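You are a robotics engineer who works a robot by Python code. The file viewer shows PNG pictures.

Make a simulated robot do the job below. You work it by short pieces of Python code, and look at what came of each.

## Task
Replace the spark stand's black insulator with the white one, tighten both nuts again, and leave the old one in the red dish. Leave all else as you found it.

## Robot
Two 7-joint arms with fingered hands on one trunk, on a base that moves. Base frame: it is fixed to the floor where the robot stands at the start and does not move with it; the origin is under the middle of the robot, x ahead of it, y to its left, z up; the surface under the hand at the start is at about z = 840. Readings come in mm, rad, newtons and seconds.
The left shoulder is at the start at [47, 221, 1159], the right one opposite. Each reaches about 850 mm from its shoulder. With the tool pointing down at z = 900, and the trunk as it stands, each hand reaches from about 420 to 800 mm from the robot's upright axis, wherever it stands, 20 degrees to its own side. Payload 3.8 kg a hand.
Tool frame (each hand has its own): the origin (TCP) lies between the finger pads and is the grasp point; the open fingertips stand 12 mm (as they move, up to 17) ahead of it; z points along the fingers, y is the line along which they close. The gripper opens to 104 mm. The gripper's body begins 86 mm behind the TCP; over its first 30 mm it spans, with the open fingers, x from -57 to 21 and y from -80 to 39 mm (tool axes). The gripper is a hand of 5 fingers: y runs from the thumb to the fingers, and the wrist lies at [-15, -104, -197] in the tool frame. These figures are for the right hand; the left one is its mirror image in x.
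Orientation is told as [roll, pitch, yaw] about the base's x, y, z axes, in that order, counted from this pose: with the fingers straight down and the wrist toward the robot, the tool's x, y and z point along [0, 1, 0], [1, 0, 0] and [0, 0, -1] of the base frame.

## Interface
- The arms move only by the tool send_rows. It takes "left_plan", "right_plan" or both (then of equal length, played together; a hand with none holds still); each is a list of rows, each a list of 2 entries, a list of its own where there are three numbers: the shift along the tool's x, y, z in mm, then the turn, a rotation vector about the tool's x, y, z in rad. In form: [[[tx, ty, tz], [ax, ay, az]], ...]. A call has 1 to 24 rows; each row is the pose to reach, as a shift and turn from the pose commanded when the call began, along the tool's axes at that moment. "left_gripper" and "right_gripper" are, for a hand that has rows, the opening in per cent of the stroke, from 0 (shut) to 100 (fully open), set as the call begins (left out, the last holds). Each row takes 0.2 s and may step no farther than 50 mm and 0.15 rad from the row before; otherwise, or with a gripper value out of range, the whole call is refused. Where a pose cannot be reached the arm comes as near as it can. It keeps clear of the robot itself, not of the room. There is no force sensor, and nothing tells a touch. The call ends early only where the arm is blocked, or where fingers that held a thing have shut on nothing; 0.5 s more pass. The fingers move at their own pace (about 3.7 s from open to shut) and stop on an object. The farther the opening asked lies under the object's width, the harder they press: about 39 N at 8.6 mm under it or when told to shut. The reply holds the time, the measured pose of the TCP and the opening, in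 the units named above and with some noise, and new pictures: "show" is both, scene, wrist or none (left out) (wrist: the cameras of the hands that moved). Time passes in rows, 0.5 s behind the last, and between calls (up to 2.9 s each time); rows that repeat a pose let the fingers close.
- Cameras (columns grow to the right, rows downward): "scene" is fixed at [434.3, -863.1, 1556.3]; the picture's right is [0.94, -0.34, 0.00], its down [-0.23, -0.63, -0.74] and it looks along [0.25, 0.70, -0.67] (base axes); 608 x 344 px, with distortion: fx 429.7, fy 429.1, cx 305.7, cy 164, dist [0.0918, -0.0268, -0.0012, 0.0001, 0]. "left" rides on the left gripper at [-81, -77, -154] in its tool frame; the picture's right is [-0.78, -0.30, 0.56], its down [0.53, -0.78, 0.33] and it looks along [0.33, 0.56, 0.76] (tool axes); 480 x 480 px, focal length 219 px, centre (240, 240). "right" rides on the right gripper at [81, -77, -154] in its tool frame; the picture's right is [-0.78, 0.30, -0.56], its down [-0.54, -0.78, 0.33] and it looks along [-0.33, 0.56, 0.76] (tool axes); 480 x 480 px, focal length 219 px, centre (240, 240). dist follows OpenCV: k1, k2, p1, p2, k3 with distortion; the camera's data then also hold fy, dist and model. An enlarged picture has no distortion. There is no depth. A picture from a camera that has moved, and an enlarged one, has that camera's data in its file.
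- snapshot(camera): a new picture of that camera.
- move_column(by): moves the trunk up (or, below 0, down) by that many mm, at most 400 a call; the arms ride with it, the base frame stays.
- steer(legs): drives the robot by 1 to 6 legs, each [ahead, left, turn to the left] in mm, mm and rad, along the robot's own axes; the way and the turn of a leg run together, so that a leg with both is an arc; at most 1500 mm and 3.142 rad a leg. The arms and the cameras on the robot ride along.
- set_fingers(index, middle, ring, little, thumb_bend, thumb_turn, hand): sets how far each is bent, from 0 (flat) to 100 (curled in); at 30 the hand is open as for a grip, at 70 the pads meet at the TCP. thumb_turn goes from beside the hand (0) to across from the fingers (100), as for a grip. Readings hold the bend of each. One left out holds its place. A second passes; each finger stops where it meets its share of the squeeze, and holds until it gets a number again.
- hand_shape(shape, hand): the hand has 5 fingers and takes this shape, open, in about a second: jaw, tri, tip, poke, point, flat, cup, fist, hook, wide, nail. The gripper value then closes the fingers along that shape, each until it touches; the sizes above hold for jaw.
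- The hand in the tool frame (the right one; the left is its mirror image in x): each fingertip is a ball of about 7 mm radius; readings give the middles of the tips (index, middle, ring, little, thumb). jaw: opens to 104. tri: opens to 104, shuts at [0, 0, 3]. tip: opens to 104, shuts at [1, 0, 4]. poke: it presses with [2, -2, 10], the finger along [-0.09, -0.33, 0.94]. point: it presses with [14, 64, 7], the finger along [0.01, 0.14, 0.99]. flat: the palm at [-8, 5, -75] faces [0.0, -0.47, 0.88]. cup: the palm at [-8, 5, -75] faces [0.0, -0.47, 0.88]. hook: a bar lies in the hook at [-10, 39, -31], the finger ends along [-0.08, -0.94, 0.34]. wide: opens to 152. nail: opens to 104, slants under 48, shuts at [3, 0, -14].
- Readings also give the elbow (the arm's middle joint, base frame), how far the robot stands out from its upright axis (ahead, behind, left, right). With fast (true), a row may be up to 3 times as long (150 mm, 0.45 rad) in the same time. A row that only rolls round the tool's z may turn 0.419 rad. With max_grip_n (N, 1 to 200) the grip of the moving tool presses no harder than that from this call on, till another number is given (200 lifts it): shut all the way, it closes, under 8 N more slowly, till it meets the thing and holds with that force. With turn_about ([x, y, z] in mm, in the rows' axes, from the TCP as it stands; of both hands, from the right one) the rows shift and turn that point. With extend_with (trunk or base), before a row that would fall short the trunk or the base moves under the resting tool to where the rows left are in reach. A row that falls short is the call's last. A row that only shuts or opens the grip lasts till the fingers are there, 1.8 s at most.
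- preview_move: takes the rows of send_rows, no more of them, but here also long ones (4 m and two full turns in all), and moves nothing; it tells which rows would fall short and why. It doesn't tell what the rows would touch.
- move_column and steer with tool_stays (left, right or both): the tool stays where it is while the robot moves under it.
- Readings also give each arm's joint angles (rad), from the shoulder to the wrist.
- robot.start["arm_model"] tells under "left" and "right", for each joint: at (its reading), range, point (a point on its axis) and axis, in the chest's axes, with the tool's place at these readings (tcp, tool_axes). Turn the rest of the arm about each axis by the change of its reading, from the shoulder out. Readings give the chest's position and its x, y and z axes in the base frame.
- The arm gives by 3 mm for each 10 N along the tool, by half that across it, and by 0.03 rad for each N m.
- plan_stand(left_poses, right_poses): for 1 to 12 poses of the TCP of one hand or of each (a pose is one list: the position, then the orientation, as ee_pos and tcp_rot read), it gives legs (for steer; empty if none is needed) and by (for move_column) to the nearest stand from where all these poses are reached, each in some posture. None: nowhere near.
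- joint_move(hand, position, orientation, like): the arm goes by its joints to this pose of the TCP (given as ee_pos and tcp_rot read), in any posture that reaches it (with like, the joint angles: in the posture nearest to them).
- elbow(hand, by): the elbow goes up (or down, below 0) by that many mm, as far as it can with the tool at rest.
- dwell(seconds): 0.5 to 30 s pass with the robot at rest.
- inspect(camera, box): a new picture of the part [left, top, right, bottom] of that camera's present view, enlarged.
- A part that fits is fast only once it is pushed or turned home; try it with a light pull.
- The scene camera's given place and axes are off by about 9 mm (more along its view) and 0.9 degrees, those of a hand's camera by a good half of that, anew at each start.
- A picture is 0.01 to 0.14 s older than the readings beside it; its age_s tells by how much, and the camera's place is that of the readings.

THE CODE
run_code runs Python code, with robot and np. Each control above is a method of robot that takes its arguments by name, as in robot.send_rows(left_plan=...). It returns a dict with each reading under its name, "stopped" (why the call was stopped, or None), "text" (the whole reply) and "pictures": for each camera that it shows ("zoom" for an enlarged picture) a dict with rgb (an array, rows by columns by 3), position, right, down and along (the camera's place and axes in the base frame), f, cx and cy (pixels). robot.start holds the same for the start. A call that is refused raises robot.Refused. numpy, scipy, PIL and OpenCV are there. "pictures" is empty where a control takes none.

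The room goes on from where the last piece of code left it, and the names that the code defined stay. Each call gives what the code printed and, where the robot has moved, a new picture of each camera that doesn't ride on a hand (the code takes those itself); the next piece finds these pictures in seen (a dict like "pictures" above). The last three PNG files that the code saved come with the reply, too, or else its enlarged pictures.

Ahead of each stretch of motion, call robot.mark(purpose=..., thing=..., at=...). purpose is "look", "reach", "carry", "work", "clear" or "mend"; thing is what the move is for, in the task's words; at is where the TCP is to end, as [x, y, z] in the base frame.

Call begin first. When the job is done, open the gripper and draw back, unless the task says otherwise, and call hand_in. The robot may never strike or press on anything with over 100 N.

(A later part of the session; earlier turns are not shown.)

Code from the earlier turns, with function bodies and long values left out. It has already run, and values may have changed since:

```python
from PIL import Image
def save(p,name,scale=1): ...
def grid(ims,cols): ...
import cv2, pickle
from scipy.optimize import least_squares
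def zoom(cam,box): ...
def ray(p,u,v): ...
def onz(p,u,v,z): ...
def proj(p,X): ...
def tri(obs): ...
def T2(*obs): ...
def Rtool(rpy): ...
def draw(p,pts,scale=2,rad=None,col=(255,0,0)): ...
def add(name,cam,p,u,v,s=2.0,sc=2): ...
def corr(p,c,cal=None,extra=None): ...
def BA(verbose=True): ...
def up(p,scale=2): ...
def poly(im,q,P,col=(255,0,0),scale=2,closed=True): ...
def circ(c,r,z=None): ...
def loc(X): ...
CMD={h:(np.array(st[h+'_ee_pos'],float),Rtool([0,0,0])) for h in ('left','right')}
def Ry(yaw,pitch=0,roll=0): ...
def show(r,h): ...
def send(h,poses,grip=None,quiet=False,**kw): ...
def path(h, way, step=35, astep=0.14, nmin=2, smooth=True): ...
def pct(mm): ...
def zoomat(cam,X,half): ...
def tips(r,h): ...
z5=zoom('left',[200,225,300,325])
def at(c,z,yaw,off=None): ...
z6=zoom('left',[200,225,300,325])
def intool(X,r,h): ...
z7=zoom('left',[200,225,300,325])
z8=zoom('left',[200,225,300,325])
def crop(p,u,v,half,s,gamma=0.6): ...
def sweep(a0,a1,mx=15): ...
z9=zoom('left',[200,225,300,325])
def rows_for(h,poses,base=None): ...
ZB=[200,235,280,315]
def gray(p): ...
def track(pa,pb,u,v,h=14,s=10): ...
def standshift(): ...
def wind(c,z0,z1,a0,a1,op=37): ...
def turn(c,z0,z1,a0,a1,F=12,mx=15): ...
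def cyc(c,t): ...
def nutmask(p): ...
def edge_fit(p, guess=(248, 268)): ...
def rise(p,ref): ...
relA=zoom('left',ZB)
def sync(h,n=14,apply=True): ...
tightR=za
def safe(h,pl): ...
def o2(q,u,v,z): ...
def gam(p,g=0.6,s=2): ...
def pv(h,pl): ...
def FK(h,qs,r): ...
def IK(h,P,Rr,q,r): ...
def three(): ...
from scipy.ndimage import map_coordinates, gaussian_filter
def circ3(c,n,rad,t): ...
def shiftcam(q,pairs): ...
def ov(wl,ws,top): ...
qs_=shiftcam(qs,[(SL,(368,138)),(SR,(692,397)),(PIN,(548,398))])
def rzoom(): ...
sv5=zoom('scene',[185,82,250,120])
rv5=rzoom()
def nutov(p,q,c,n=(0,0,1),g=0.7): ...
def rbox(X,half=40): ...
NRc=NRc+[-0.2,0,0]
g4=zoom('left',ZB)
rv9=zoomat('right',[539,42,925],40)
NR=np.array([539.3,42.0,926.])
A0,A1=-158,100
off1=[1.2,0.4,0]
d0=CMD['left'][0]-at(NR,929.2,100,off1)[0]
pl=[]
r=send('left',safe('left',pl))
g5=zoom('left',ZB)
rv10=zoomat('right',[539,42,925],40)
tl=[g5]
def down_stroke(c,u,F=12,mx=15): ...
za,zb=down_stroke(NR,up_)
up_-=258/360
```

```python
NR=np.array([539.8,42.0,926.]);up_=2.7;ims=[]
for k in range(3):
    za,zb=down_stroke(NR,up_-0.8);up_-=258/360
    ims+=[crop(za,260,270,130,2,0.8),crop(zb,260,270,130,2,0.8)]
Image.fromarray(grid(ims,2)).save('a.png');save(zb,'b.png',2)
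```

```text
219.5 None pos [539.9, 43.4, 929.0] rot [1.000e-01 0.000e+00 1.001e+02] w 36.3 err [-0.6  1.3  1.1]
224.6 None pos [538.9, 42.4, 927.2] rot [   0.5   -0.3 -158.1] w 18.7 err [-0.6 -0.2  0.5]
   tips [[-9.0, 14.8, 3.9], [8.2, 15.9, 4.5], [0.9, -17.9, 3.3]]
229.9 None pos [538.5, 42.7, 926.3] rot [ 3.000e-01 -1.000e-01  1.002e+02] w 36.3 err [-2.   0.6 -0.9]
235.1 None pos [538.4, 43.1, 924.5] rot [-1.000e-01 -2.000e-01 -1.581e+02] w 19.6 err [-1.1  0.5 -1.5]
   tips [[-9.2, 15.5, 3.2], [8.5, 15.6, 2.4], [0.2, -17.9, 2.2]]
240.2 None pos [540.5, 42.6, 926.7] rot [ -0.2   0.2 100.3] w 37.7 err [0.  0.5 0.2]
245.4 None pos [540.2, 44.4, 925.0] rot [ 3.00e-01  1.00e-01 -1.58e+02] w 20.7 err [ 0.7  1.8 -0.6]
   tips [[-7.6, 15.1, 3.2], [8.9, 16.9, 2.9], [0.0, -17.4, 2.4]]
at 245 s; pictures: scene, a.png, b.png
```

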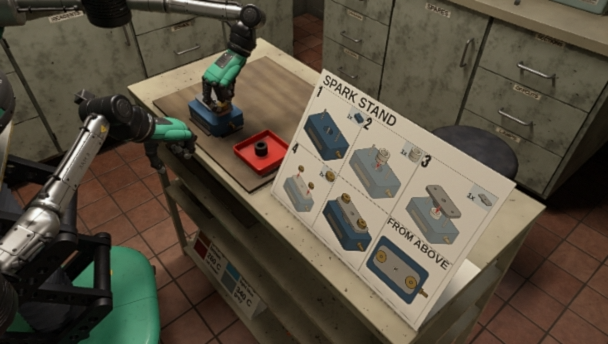

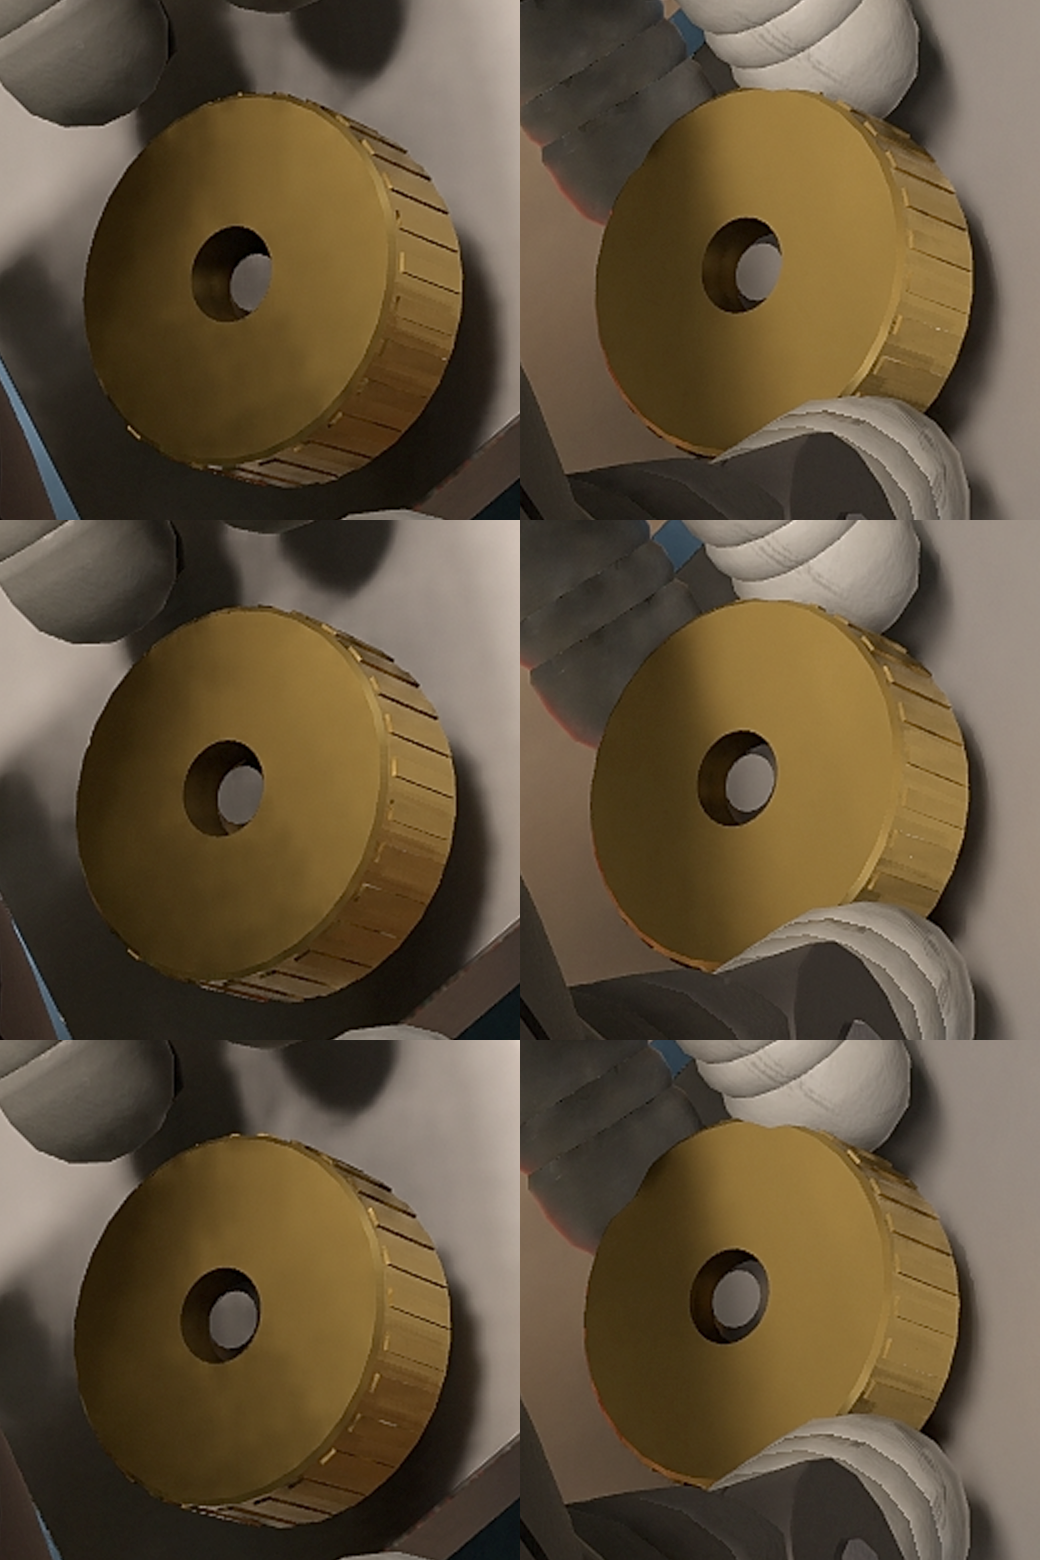

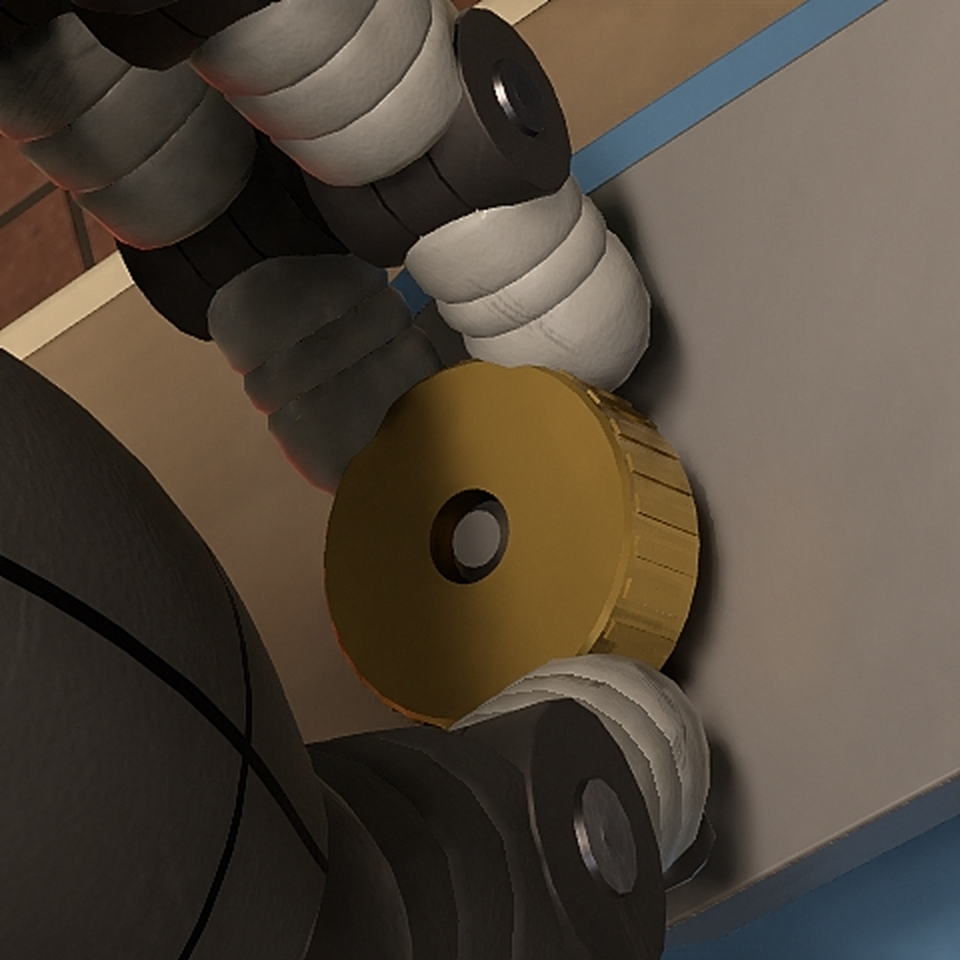

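```python
def depth(p,uv,d0,zn=926.5,show_=False):
    q=corr(p,'left');im=np.asarray(p['rgb']).astype(float)
    t=np.linspace(0,2*np.pi,60,endpoint=False);U=np.stack([np.cos(t),np.sin(t),0*t],1)
    def fit(ch,c,rad,sgn,w,ok=None):
        ch=gaussian_filter(ch,0.7)
        for it in range(4):
            rr=rad+np.linspace(-w,w,41)
            P=c+rr[:,None,None]*U[None];uv_=proj(q,P)-0.5
            V=map_coordinates(ch,[uv_[...,1],uv_[...,0]],order=3);G=sgn*np.gradient(V,axis=0)
            k=G.argmax(0);E=c+rr[k][:,None]*U;wt=G.max(0);m=wt>0.25*np.median(wt)
            if ok is not None: m&=ok(E)
            s=least_squares(lambda x:np.linalg.norm(E[m,:2]-x[:2],axis=1)-x[2],[c[0],c[1],rad],loss='soft_l1',f_scale=0.04)
            c=np.array([s.x[0],s.x[1],c[2]]);rad=s.x[2];w=max(0.3,w*0.6)
        return c,rad
    c,rad=fit(im[...,0]-im[...,2],onz(q,uv[0]/2,uv[1]/2,zn),3.3,1,0.9)
    c2,r2=fit(im[...,2],c-[0,0,d0],2.05,-1,0.6)
    o=q['position'];dv=c2-o;h=dv[:2]/np.linalg.norm(dv[:2]);s=((c-o)[:2]@h)/np.linalg.norm(dv[:2]);X=o+dv*s
    return dict(d=round(zn-X[2],3),side=round(float(h[0]*(c-X)[1]-h[1]*(c-X)[0]),3),r=round(rad,2),r2=round(r2,2),c=c.round(1).tolist())
print('R start',depth(tightR,(482,523),0.5))
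print('L start',depth(z6,(396,543),0.5),depth(z7,(379,468),0.5),depth(z5,(637,645),0.5))
print('L half turn',depth(z8,(419,509),1.0),depth(z9,(403,538),1.0))
print('now',depth(tl[-1],(469,536),1.0),depth(za,(480,555),1.7))
```

```text
R start {'d': np.float64(0.47), 'side': -0.0, 'r': np.float64(3.33), 'r2': np.float64(2.01), 'c': [538.6, 42.2, 926.5]}
L start {'d': np.float64(0.459), 'side': 0.006, 'r': np.float64(3.3), 'r2': np.float64(1.99), 'c': [507.5, 119.5, 926.5]} {'d': np.float64(0.513), 'side': 0.01, 'r': np.float64(3.32), 'r2': np.float64(2.0), 'c': [506.0, 119.0, 926.5]} {'d': np.float64(0.432), 'side': -0.0, 'r': np.float64(3.3), 'r2': np.float64(2.01), 'c': [508.2, 119.7, 926.5]}
L half turn {'d': np.float64(0.895), 'side': -0.006, 'r': np.float64(3.32), 'r2': np.float64(2.01), 'c': [506.9, 119.0, 926.5]} {'d': np.float64(0.933), 'side': 0.011, 'r': np.float64(3.34), 'r2': np.float64(2.01), 'c': [509.3, 118.6, 926.5]}
now {'d': np.float64(0.921), 'side': 0.019, 'r': np.float64(3.31), 'r2': np.float64(1.99), 'c': [539.8, 41.8, 926.5]} {'d': np.float64(1.623), 'side': 0.011, 'r': np.float64(3.34), 'r2': np.float64(2.01), 'c': [539.8, 41.9, 926.5]}
at 245 s; pictures: none, as the robot has not moved
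```

```python
wind(NR,CMD['left'][0][2],925.9,A0,A1)
r=turn(NR,925.9,925.6,A1,-95,F=24,mx=11)
t1=zoom('left',ZB);save(t1,'a.png',2);p=standshift()
def findhole(p):
    im=np.asarray(p['rgb']).astype('float32');ch=(im[...,0]-im[...,2])
    k=np.zeros((71,71),'float32');cv2.ellipse(k,(35,35),(27,33),20,0,360,1,-1);i=np.zeros_like(k);cv2.ellipse(i,(35,35),(19,24),20,0,360,1,-1);ring=k-i
    m=cv2.filter2D(np.log(np.clip(ch,0,None)+8),-1,ring/ring.sum()-i/i.sum())[235:305,205:285]
    v,u=np.unravel_index(m.argmax(),m.shape);return (2*(u+205)+1,2*(v+235)+1)
print(findhole(t1),depth(t1,findhole(t1),0.5))
```

```text
250.6 None pos [540.5, 41.7, 925.2] rot [  0.1   0.2 100. ] w 38.4 err [ 0.  -0.4 -0.7]
255.9 None pos [538.8, 43.2, 924.7] rot [  0.1  -0.2 -95.1] w 19.3 err [-0.3  1.1 -0.9]
   tips [[-8.4, 15.9, 3.6], [8.0, 16.1, 2.7], [-0.7, -16.0, 2.3]]
[('Lcorner', [0.7, 0.6], 0.74), ('nipple', [1.9, 0.3], 0.76), ('nutR', [2.7, -8.4], 0.33), ('Ncorner', [1.0, 0.2], 1.0)]
(np.int64(483), np.int64(527)) {'d': np.float64(0.364), 'side': 0.0, 'r': np.float64(3.33), 'r2': np.float64(2.0), 'c': [540.6, 40.8, 926.5]}
at 256 s; pictures: scene, a.png
```

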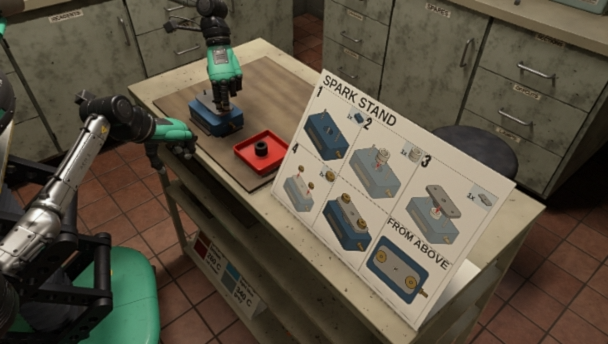

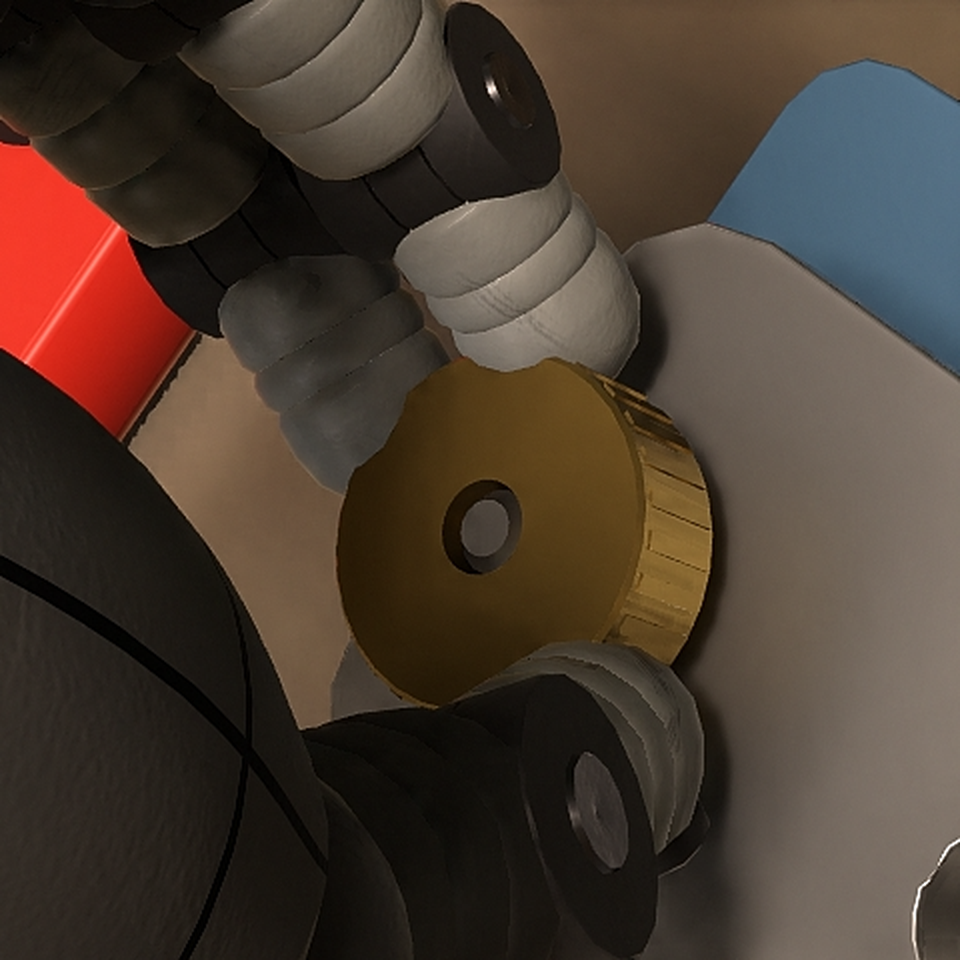

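```python
r=send('left',[at(NR,925.6,a) for a in (-99,-105,-111,-117,-122,-125)]);print(r['left_fingertips'])
t2=zoom('left',ZB);print(depth(t2,findhole(t2),0.4));p=standshift()
Image.fromarray(grid([gam(t1,0.8),gam(t2,0.8)],2)).save('a.png')
```

```text
257.4 None pos [539.8, 43.8, 925.7] rot [   0.3   -0.4 -124.9] w 19.3 err [0.6 1.4 0.1]
[[-8.4, 15.9, 3.6], [8.8, 16.6, 2.6], [25.1, -4.8, -66.0], [36.7, -5.4, -69.9], [-0.7, -16.0, 2.3]]
{'d': np.float64(0.273), 'side': 0.009, 'r': np.float64(3.33), 'r2': np.float64(2.01), 'c': [540.1, 42.0, 926.5]}
[('Lcorner', [0.7, 0.4], 0.79), ('nipple', [3.0, -4.2], 0.62), ('nutR', [1.0, 0.1], 0.62), ('Ncorner', [0.6, 0.3], 0.95)]
at 257 s; pictures: scene, a.png
```

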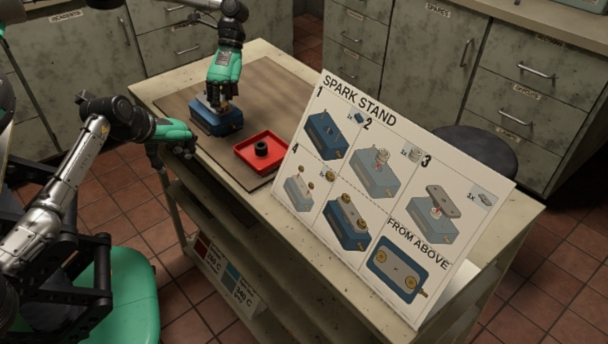

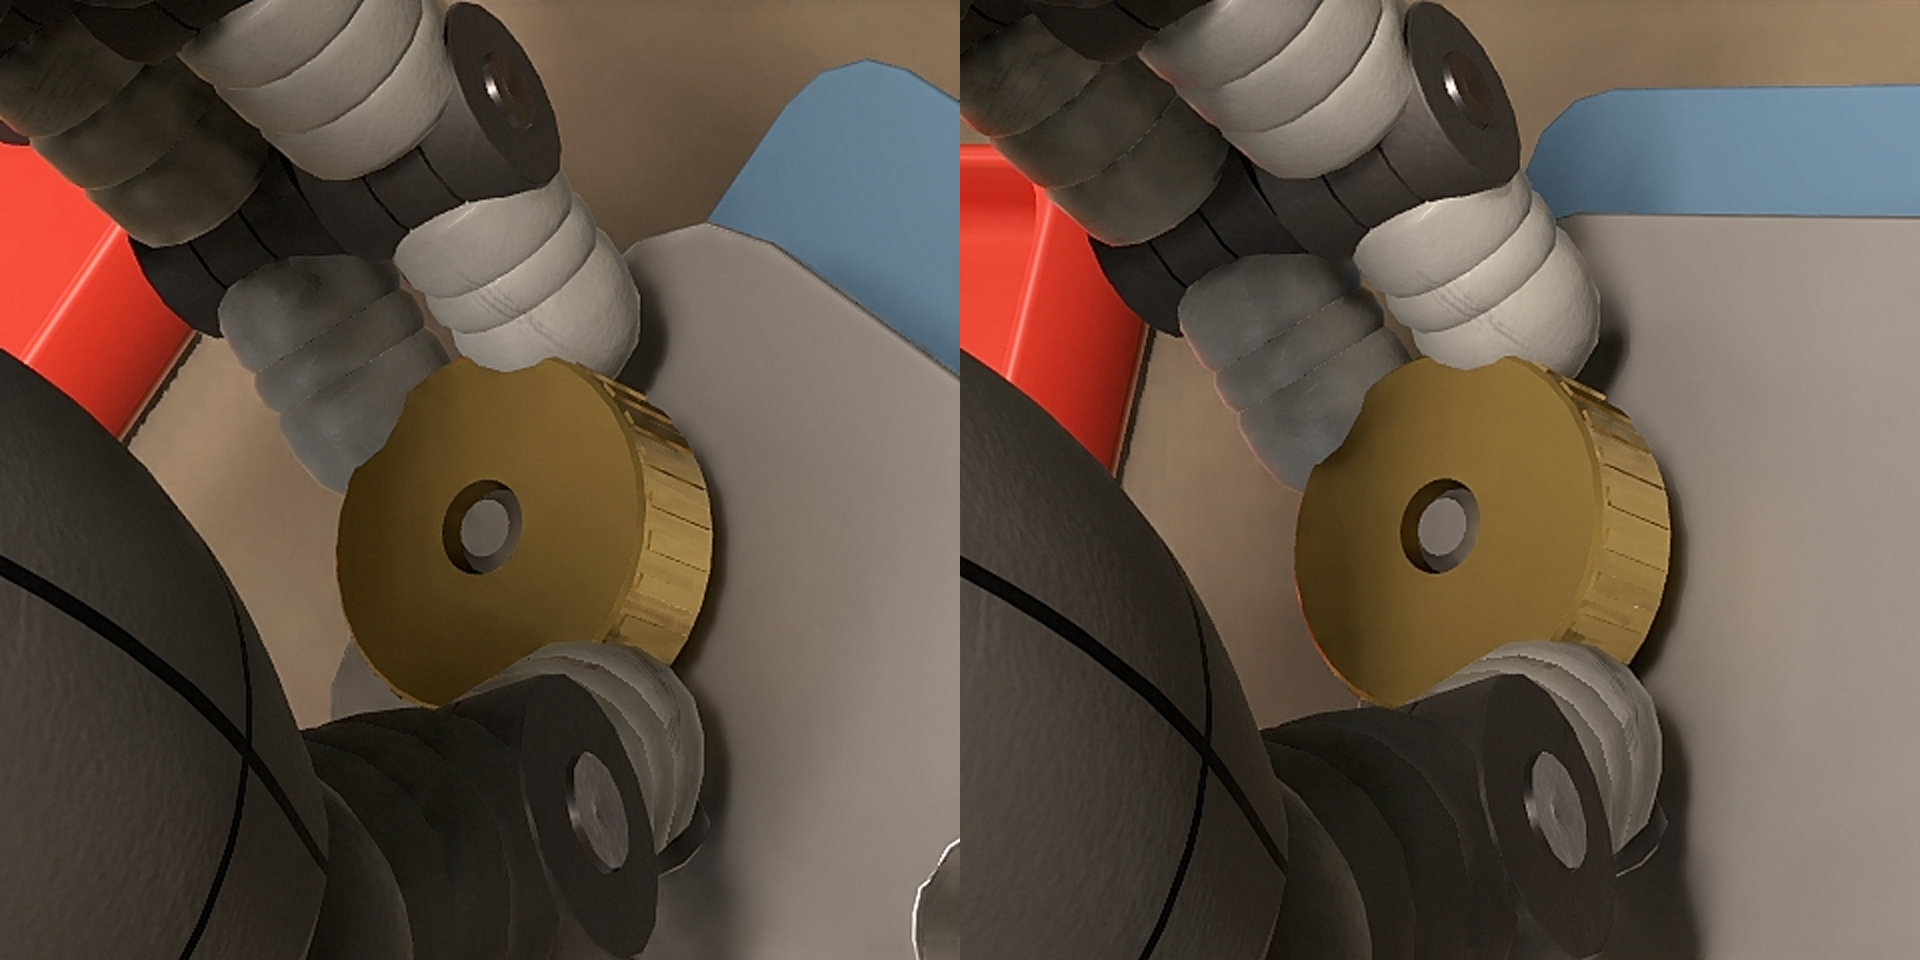

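```python
sv9=zoom('scene',[185,82,250,120]);rv11=rzoom()
for n,u,v in [('plate Lcorner',212,270),('plate L hole',378,226),('stud L top',367,142),('base L',90,392),('plate near',600,590),('base R',1040,540),('plate R',870,450)]:
    d,c=track(sv5,sv9,u/2,v/2,13,6);print(n,d*2,round(c,2))
Image.fromarray(grid([gam(sv5,0.7),gam(sv9,0.7)],1)).save('a.png');Image.fromarray(grid([gam(rv5,0.7),gam(rv11,0.7)],2)).save('b.png')
```

```text
plate Lcorner [ 4.  -0.5] 0.96
plate L hole [3.5 0. ] 0.92
stud L top [3. 1.] 0.88
base L [4.5 1. ] 0.97
plate near [-12.  12.] 0.06
base R [-12.  12.] 0.25
plate R [12. 12.] -0.14
at 257 s; pictures: a.png, b.png
```

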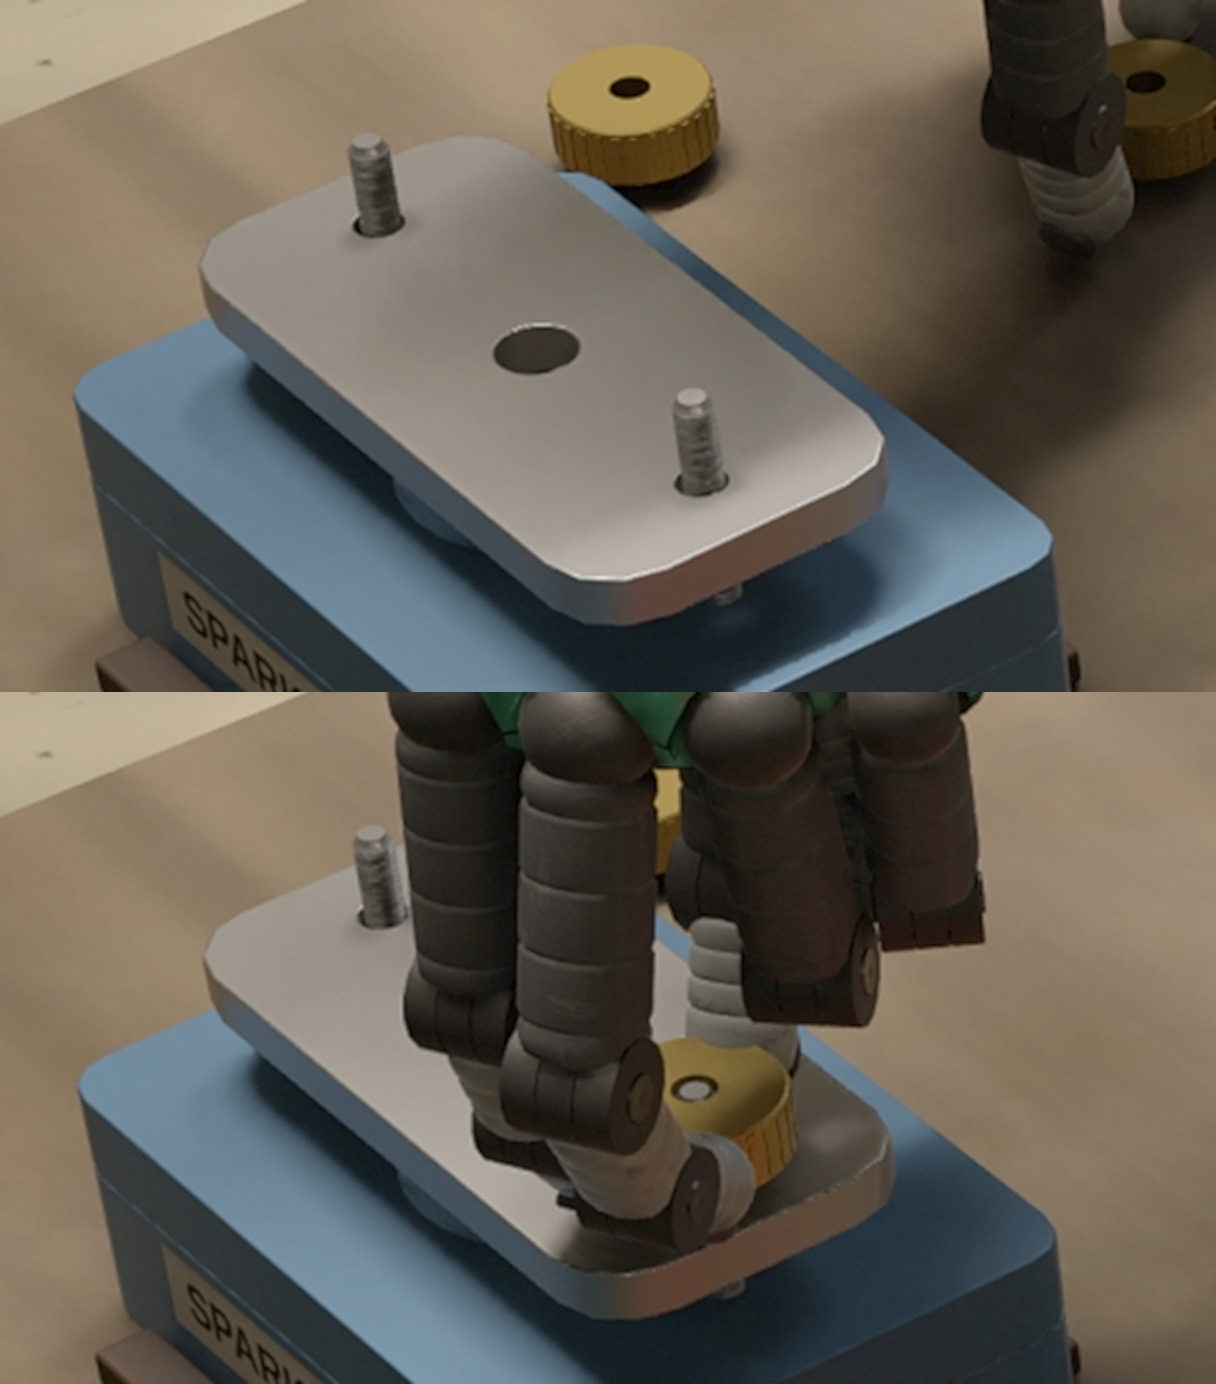

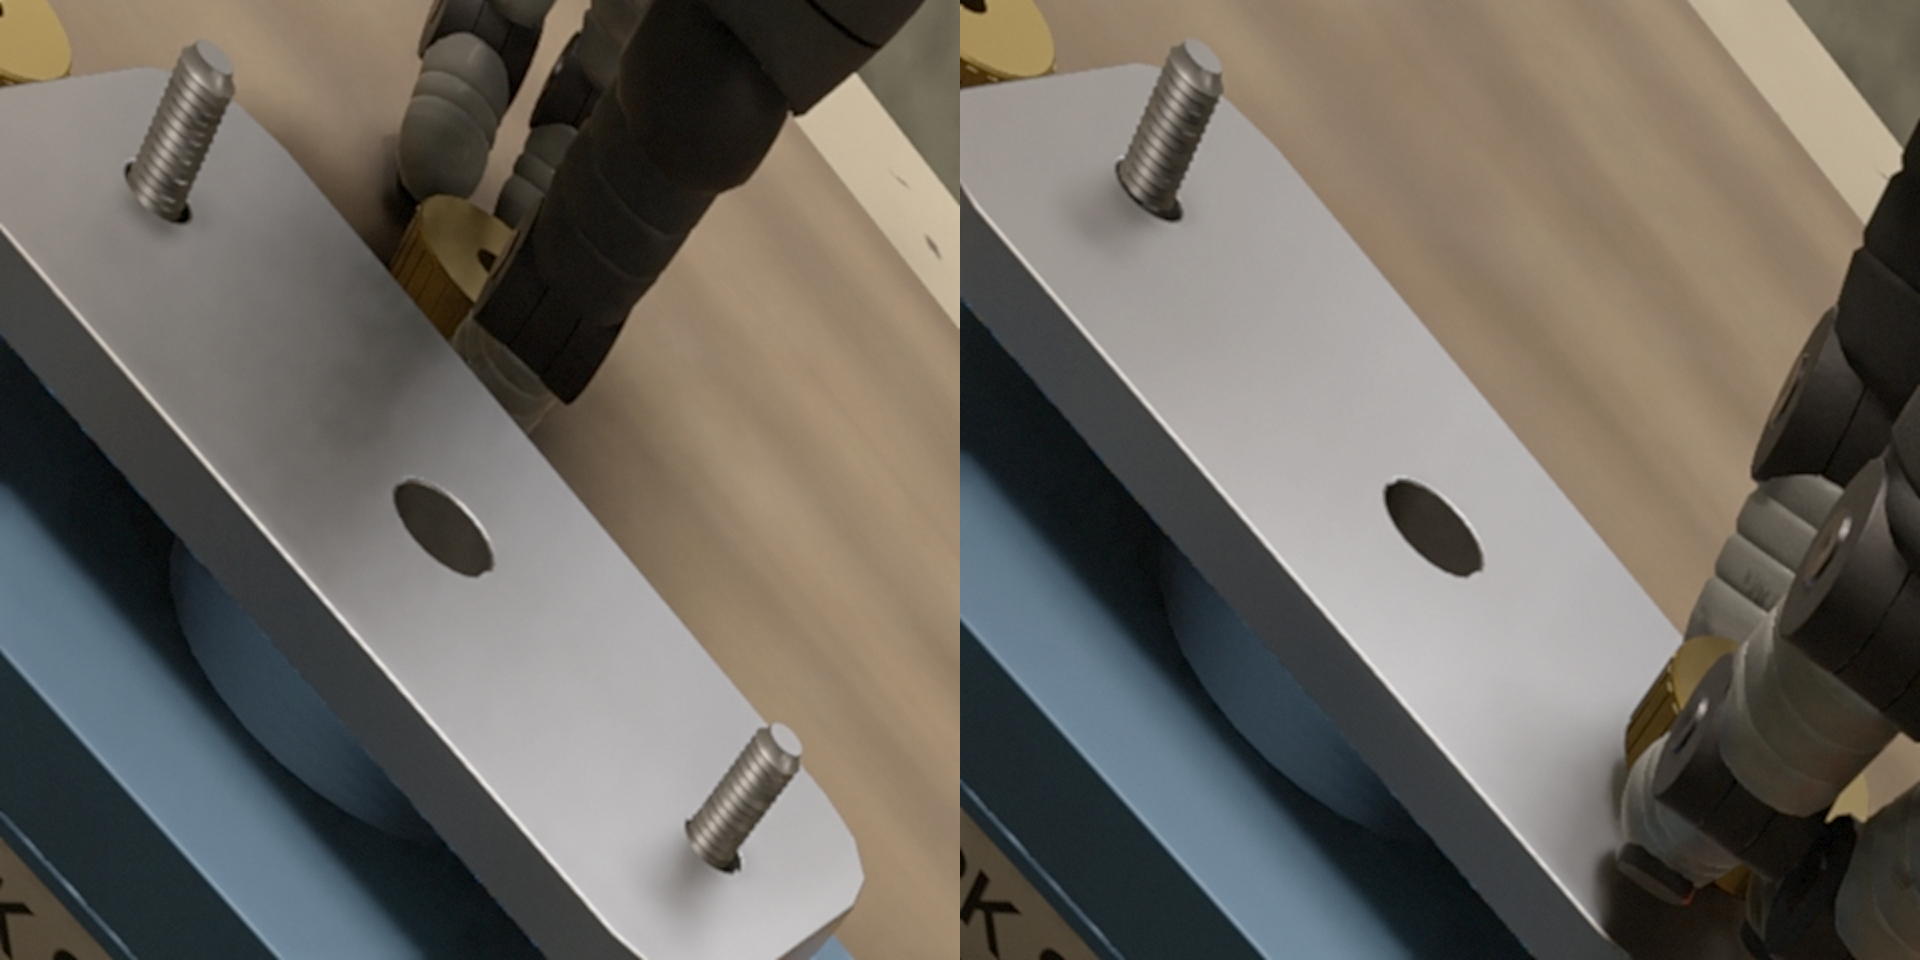

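```python
robot.mark(purpose='clear',thing='right nut',at=[539.8,42.,950.])
r=send('left',[CMD['left']],grip=pct(42))
t3=zoom('left',ZB);print(depth(t3,findhole(t3),0.3))
NA=np.array([557.2,215.1,0])
robot.mark(purpose='reach',thing='left nut',at=[557.2,215.1,865.])
pl=path('left',[at(NR,950,-118),at([560,110],955,-75),at([560,200],935,-30),at(NA,895,-18),at(NA,875,-15)],step=30,astep=0.148)+[at(NA,868,-15),at(NA,865.3,-15)]
print(len(pl))
r=send('left',safe('left',pl))
za=zoom('left',ZB);Image.fromarray(grid([gam(za,0.8),gam(relA,0.8)],2)).save('a.png')
sv10=zoom('scene',[185,82,250,120]);Image.fromarray(gam(sv10,0.7)).save('b.png');rv12=zoomat('right',[524,81,915],45);Image.fromarray(gam(rv12,0.7)).save('c.png')
```

```text
259.1 None pos [539.3, 43.7, 925.2] rot [   0.3   -0.4 -124.9] w 42.9 err [ 0.1  1.3 -0.4]
{'d': np.float64(0.302), 'side': 0.003, 'r': np.float64(3.32), 'r2': np.float64(1.99), 'c': [540.4, 41.7, 926.5]}
17
262.8 None pos [559.2, 215.5, 866.0] rot [ -0.1  -0.1 -15.2] w 42.9 err [2.2 1.1 0.7]
at 263 s; pictures: scene, a.png, b.png, c.png
```

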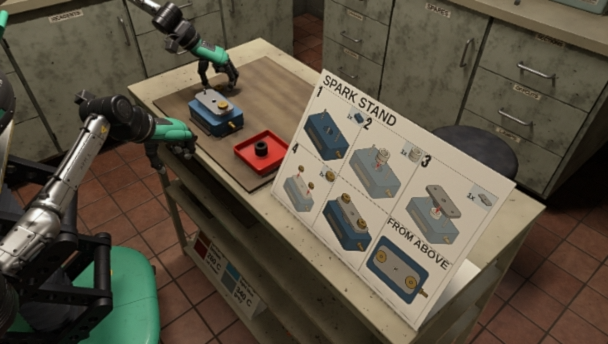

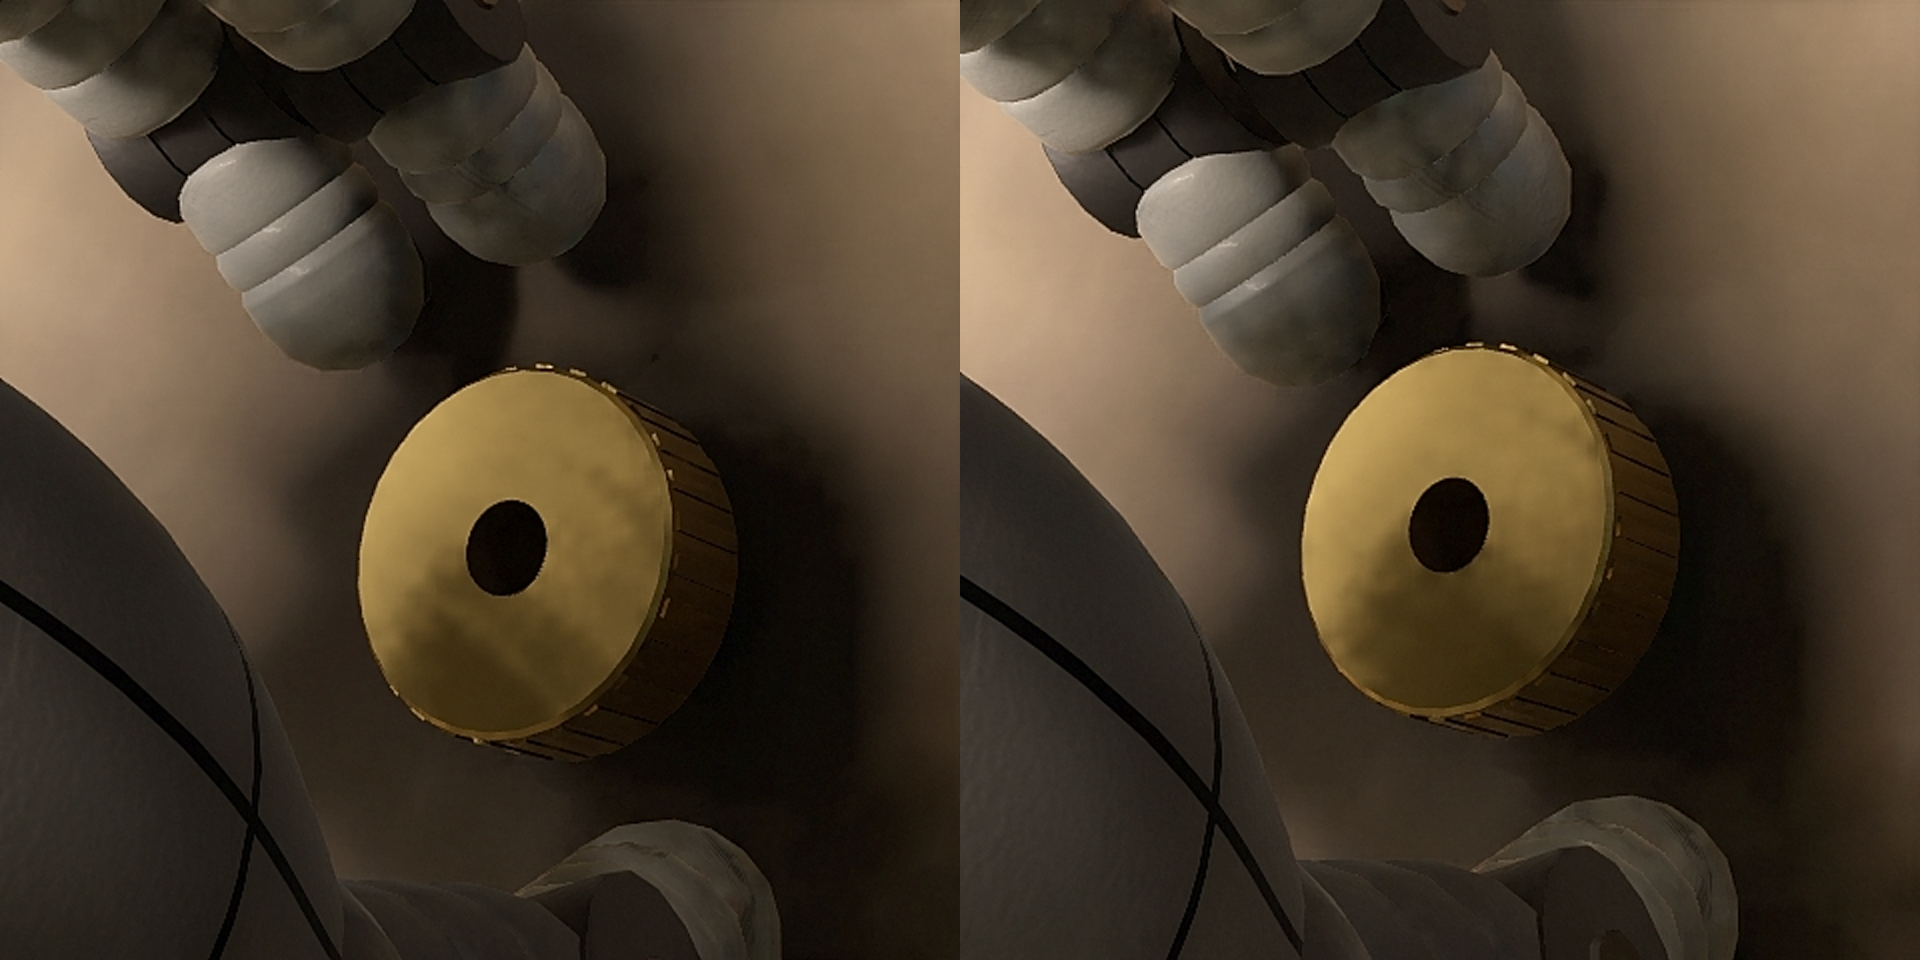

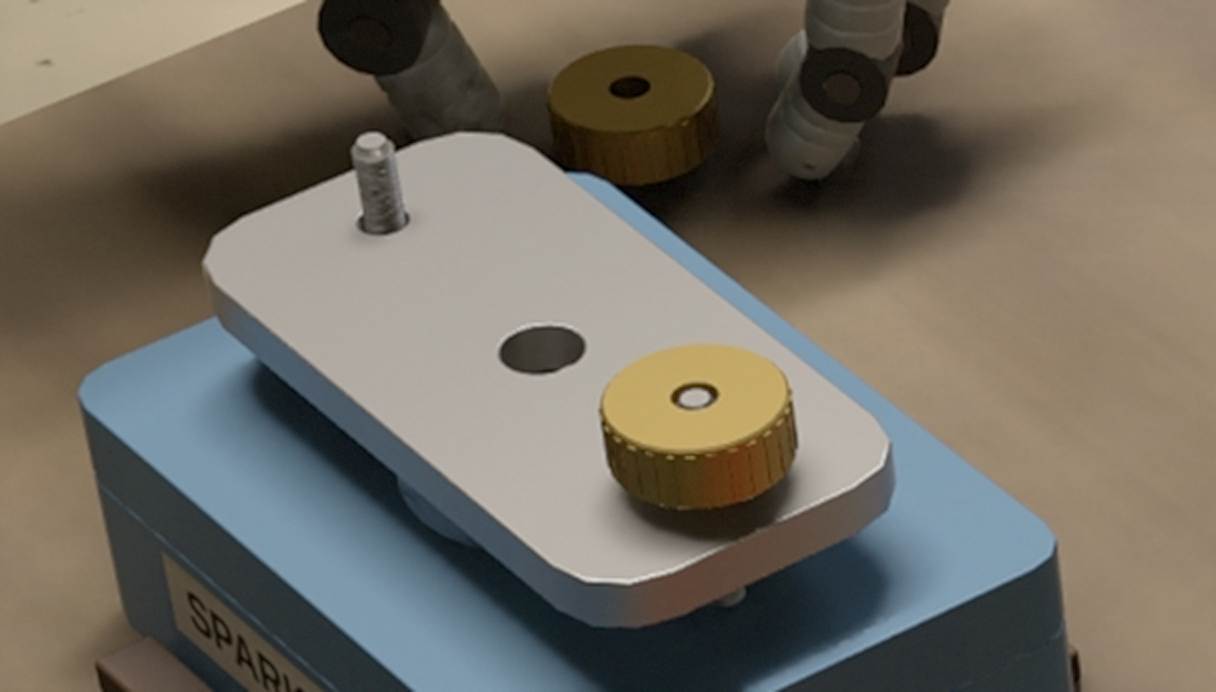

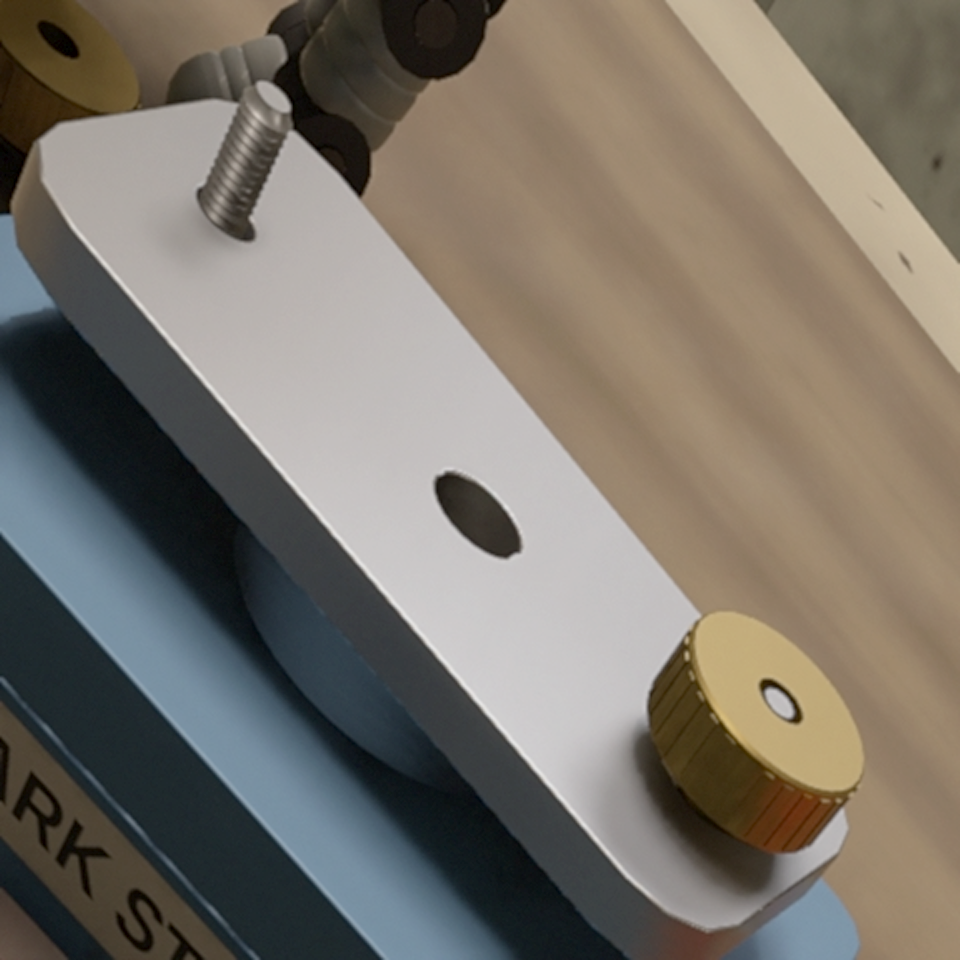

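```python
p0,Rr=CMD['left'];g=(p0+Rr@np.array([-0.6,-2.0,0]),Rr)
r=send('left',[g]*4,grip=pct(14),max_grip_n=12);print(r['left_fingertips'])
g0=zoom('left',ZB)
SL2=o2(qs_,371.5,139.5,926.2);print(SL2)
robot.mark(purpose='carry',thing='left nut',at=[508.7,120.,930.])
NLc=np.r_[SL2[:2]+[1.3,-1.0],0]
pl=path('left',[at(NA,895,-10),at([545,190],948,30),at(NLc+[3,6,0],956,80),at(NLc,948,90)],step=28,astep=0.148)+[at(NLc,z,90) for z in (944,941.5,940.5)]
r=send('left',safe('left',pl));print(r['left_fingertips'],r['left_joint angles'])
g1=zoom('left',ZB);SBX=[175,72,240,110];sv11=zoom('scene',SBX);RBX=rbox([509,120,925]);rv13=zoom('right',RBX)
Image.fromarray(grid([gam(g0,0.8),gam(g1,0.8)],2)).save('a.png');Image.fromarray(gam(sv11,0.7)).save('b.png');Image.fromarray(gam(rv13,0.7)).save('c.png')
```

```text
264.1 None pos [557.2, 214.1, 864.4] rot [  0.1  -0.1 -15.2] w 20.3 err [ 2.3 -0.3 -0.9]
[[-9.3, 14.8, 3.6], [9.0, 16.2, 3.6], [25.2, -6.7, -59.6], [36.1, -8.3, -64.6], [1.5, -16.6, 2.9]]
[508.73682268 120.12305357 926.2       ]
267.7 None pos [511.8, 119.9, 940.1] rot [-0.2 -0.1 90. ] w 19.0 err [ 1.1  0.8 -0.4]
[[-9.3, 14.8, 3.6], [8.4, 16.1, 3.3], [24.3, -5.2, -65.2], [36.9, -5.4, -69.8], [-0.4, -16.0, 3.1]] [2.007, 0.291, -2.03, 1.501, 1.611, -1.819, 2.669]
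at 268 s; pictures: scene, a.png, b.png, c.png
```

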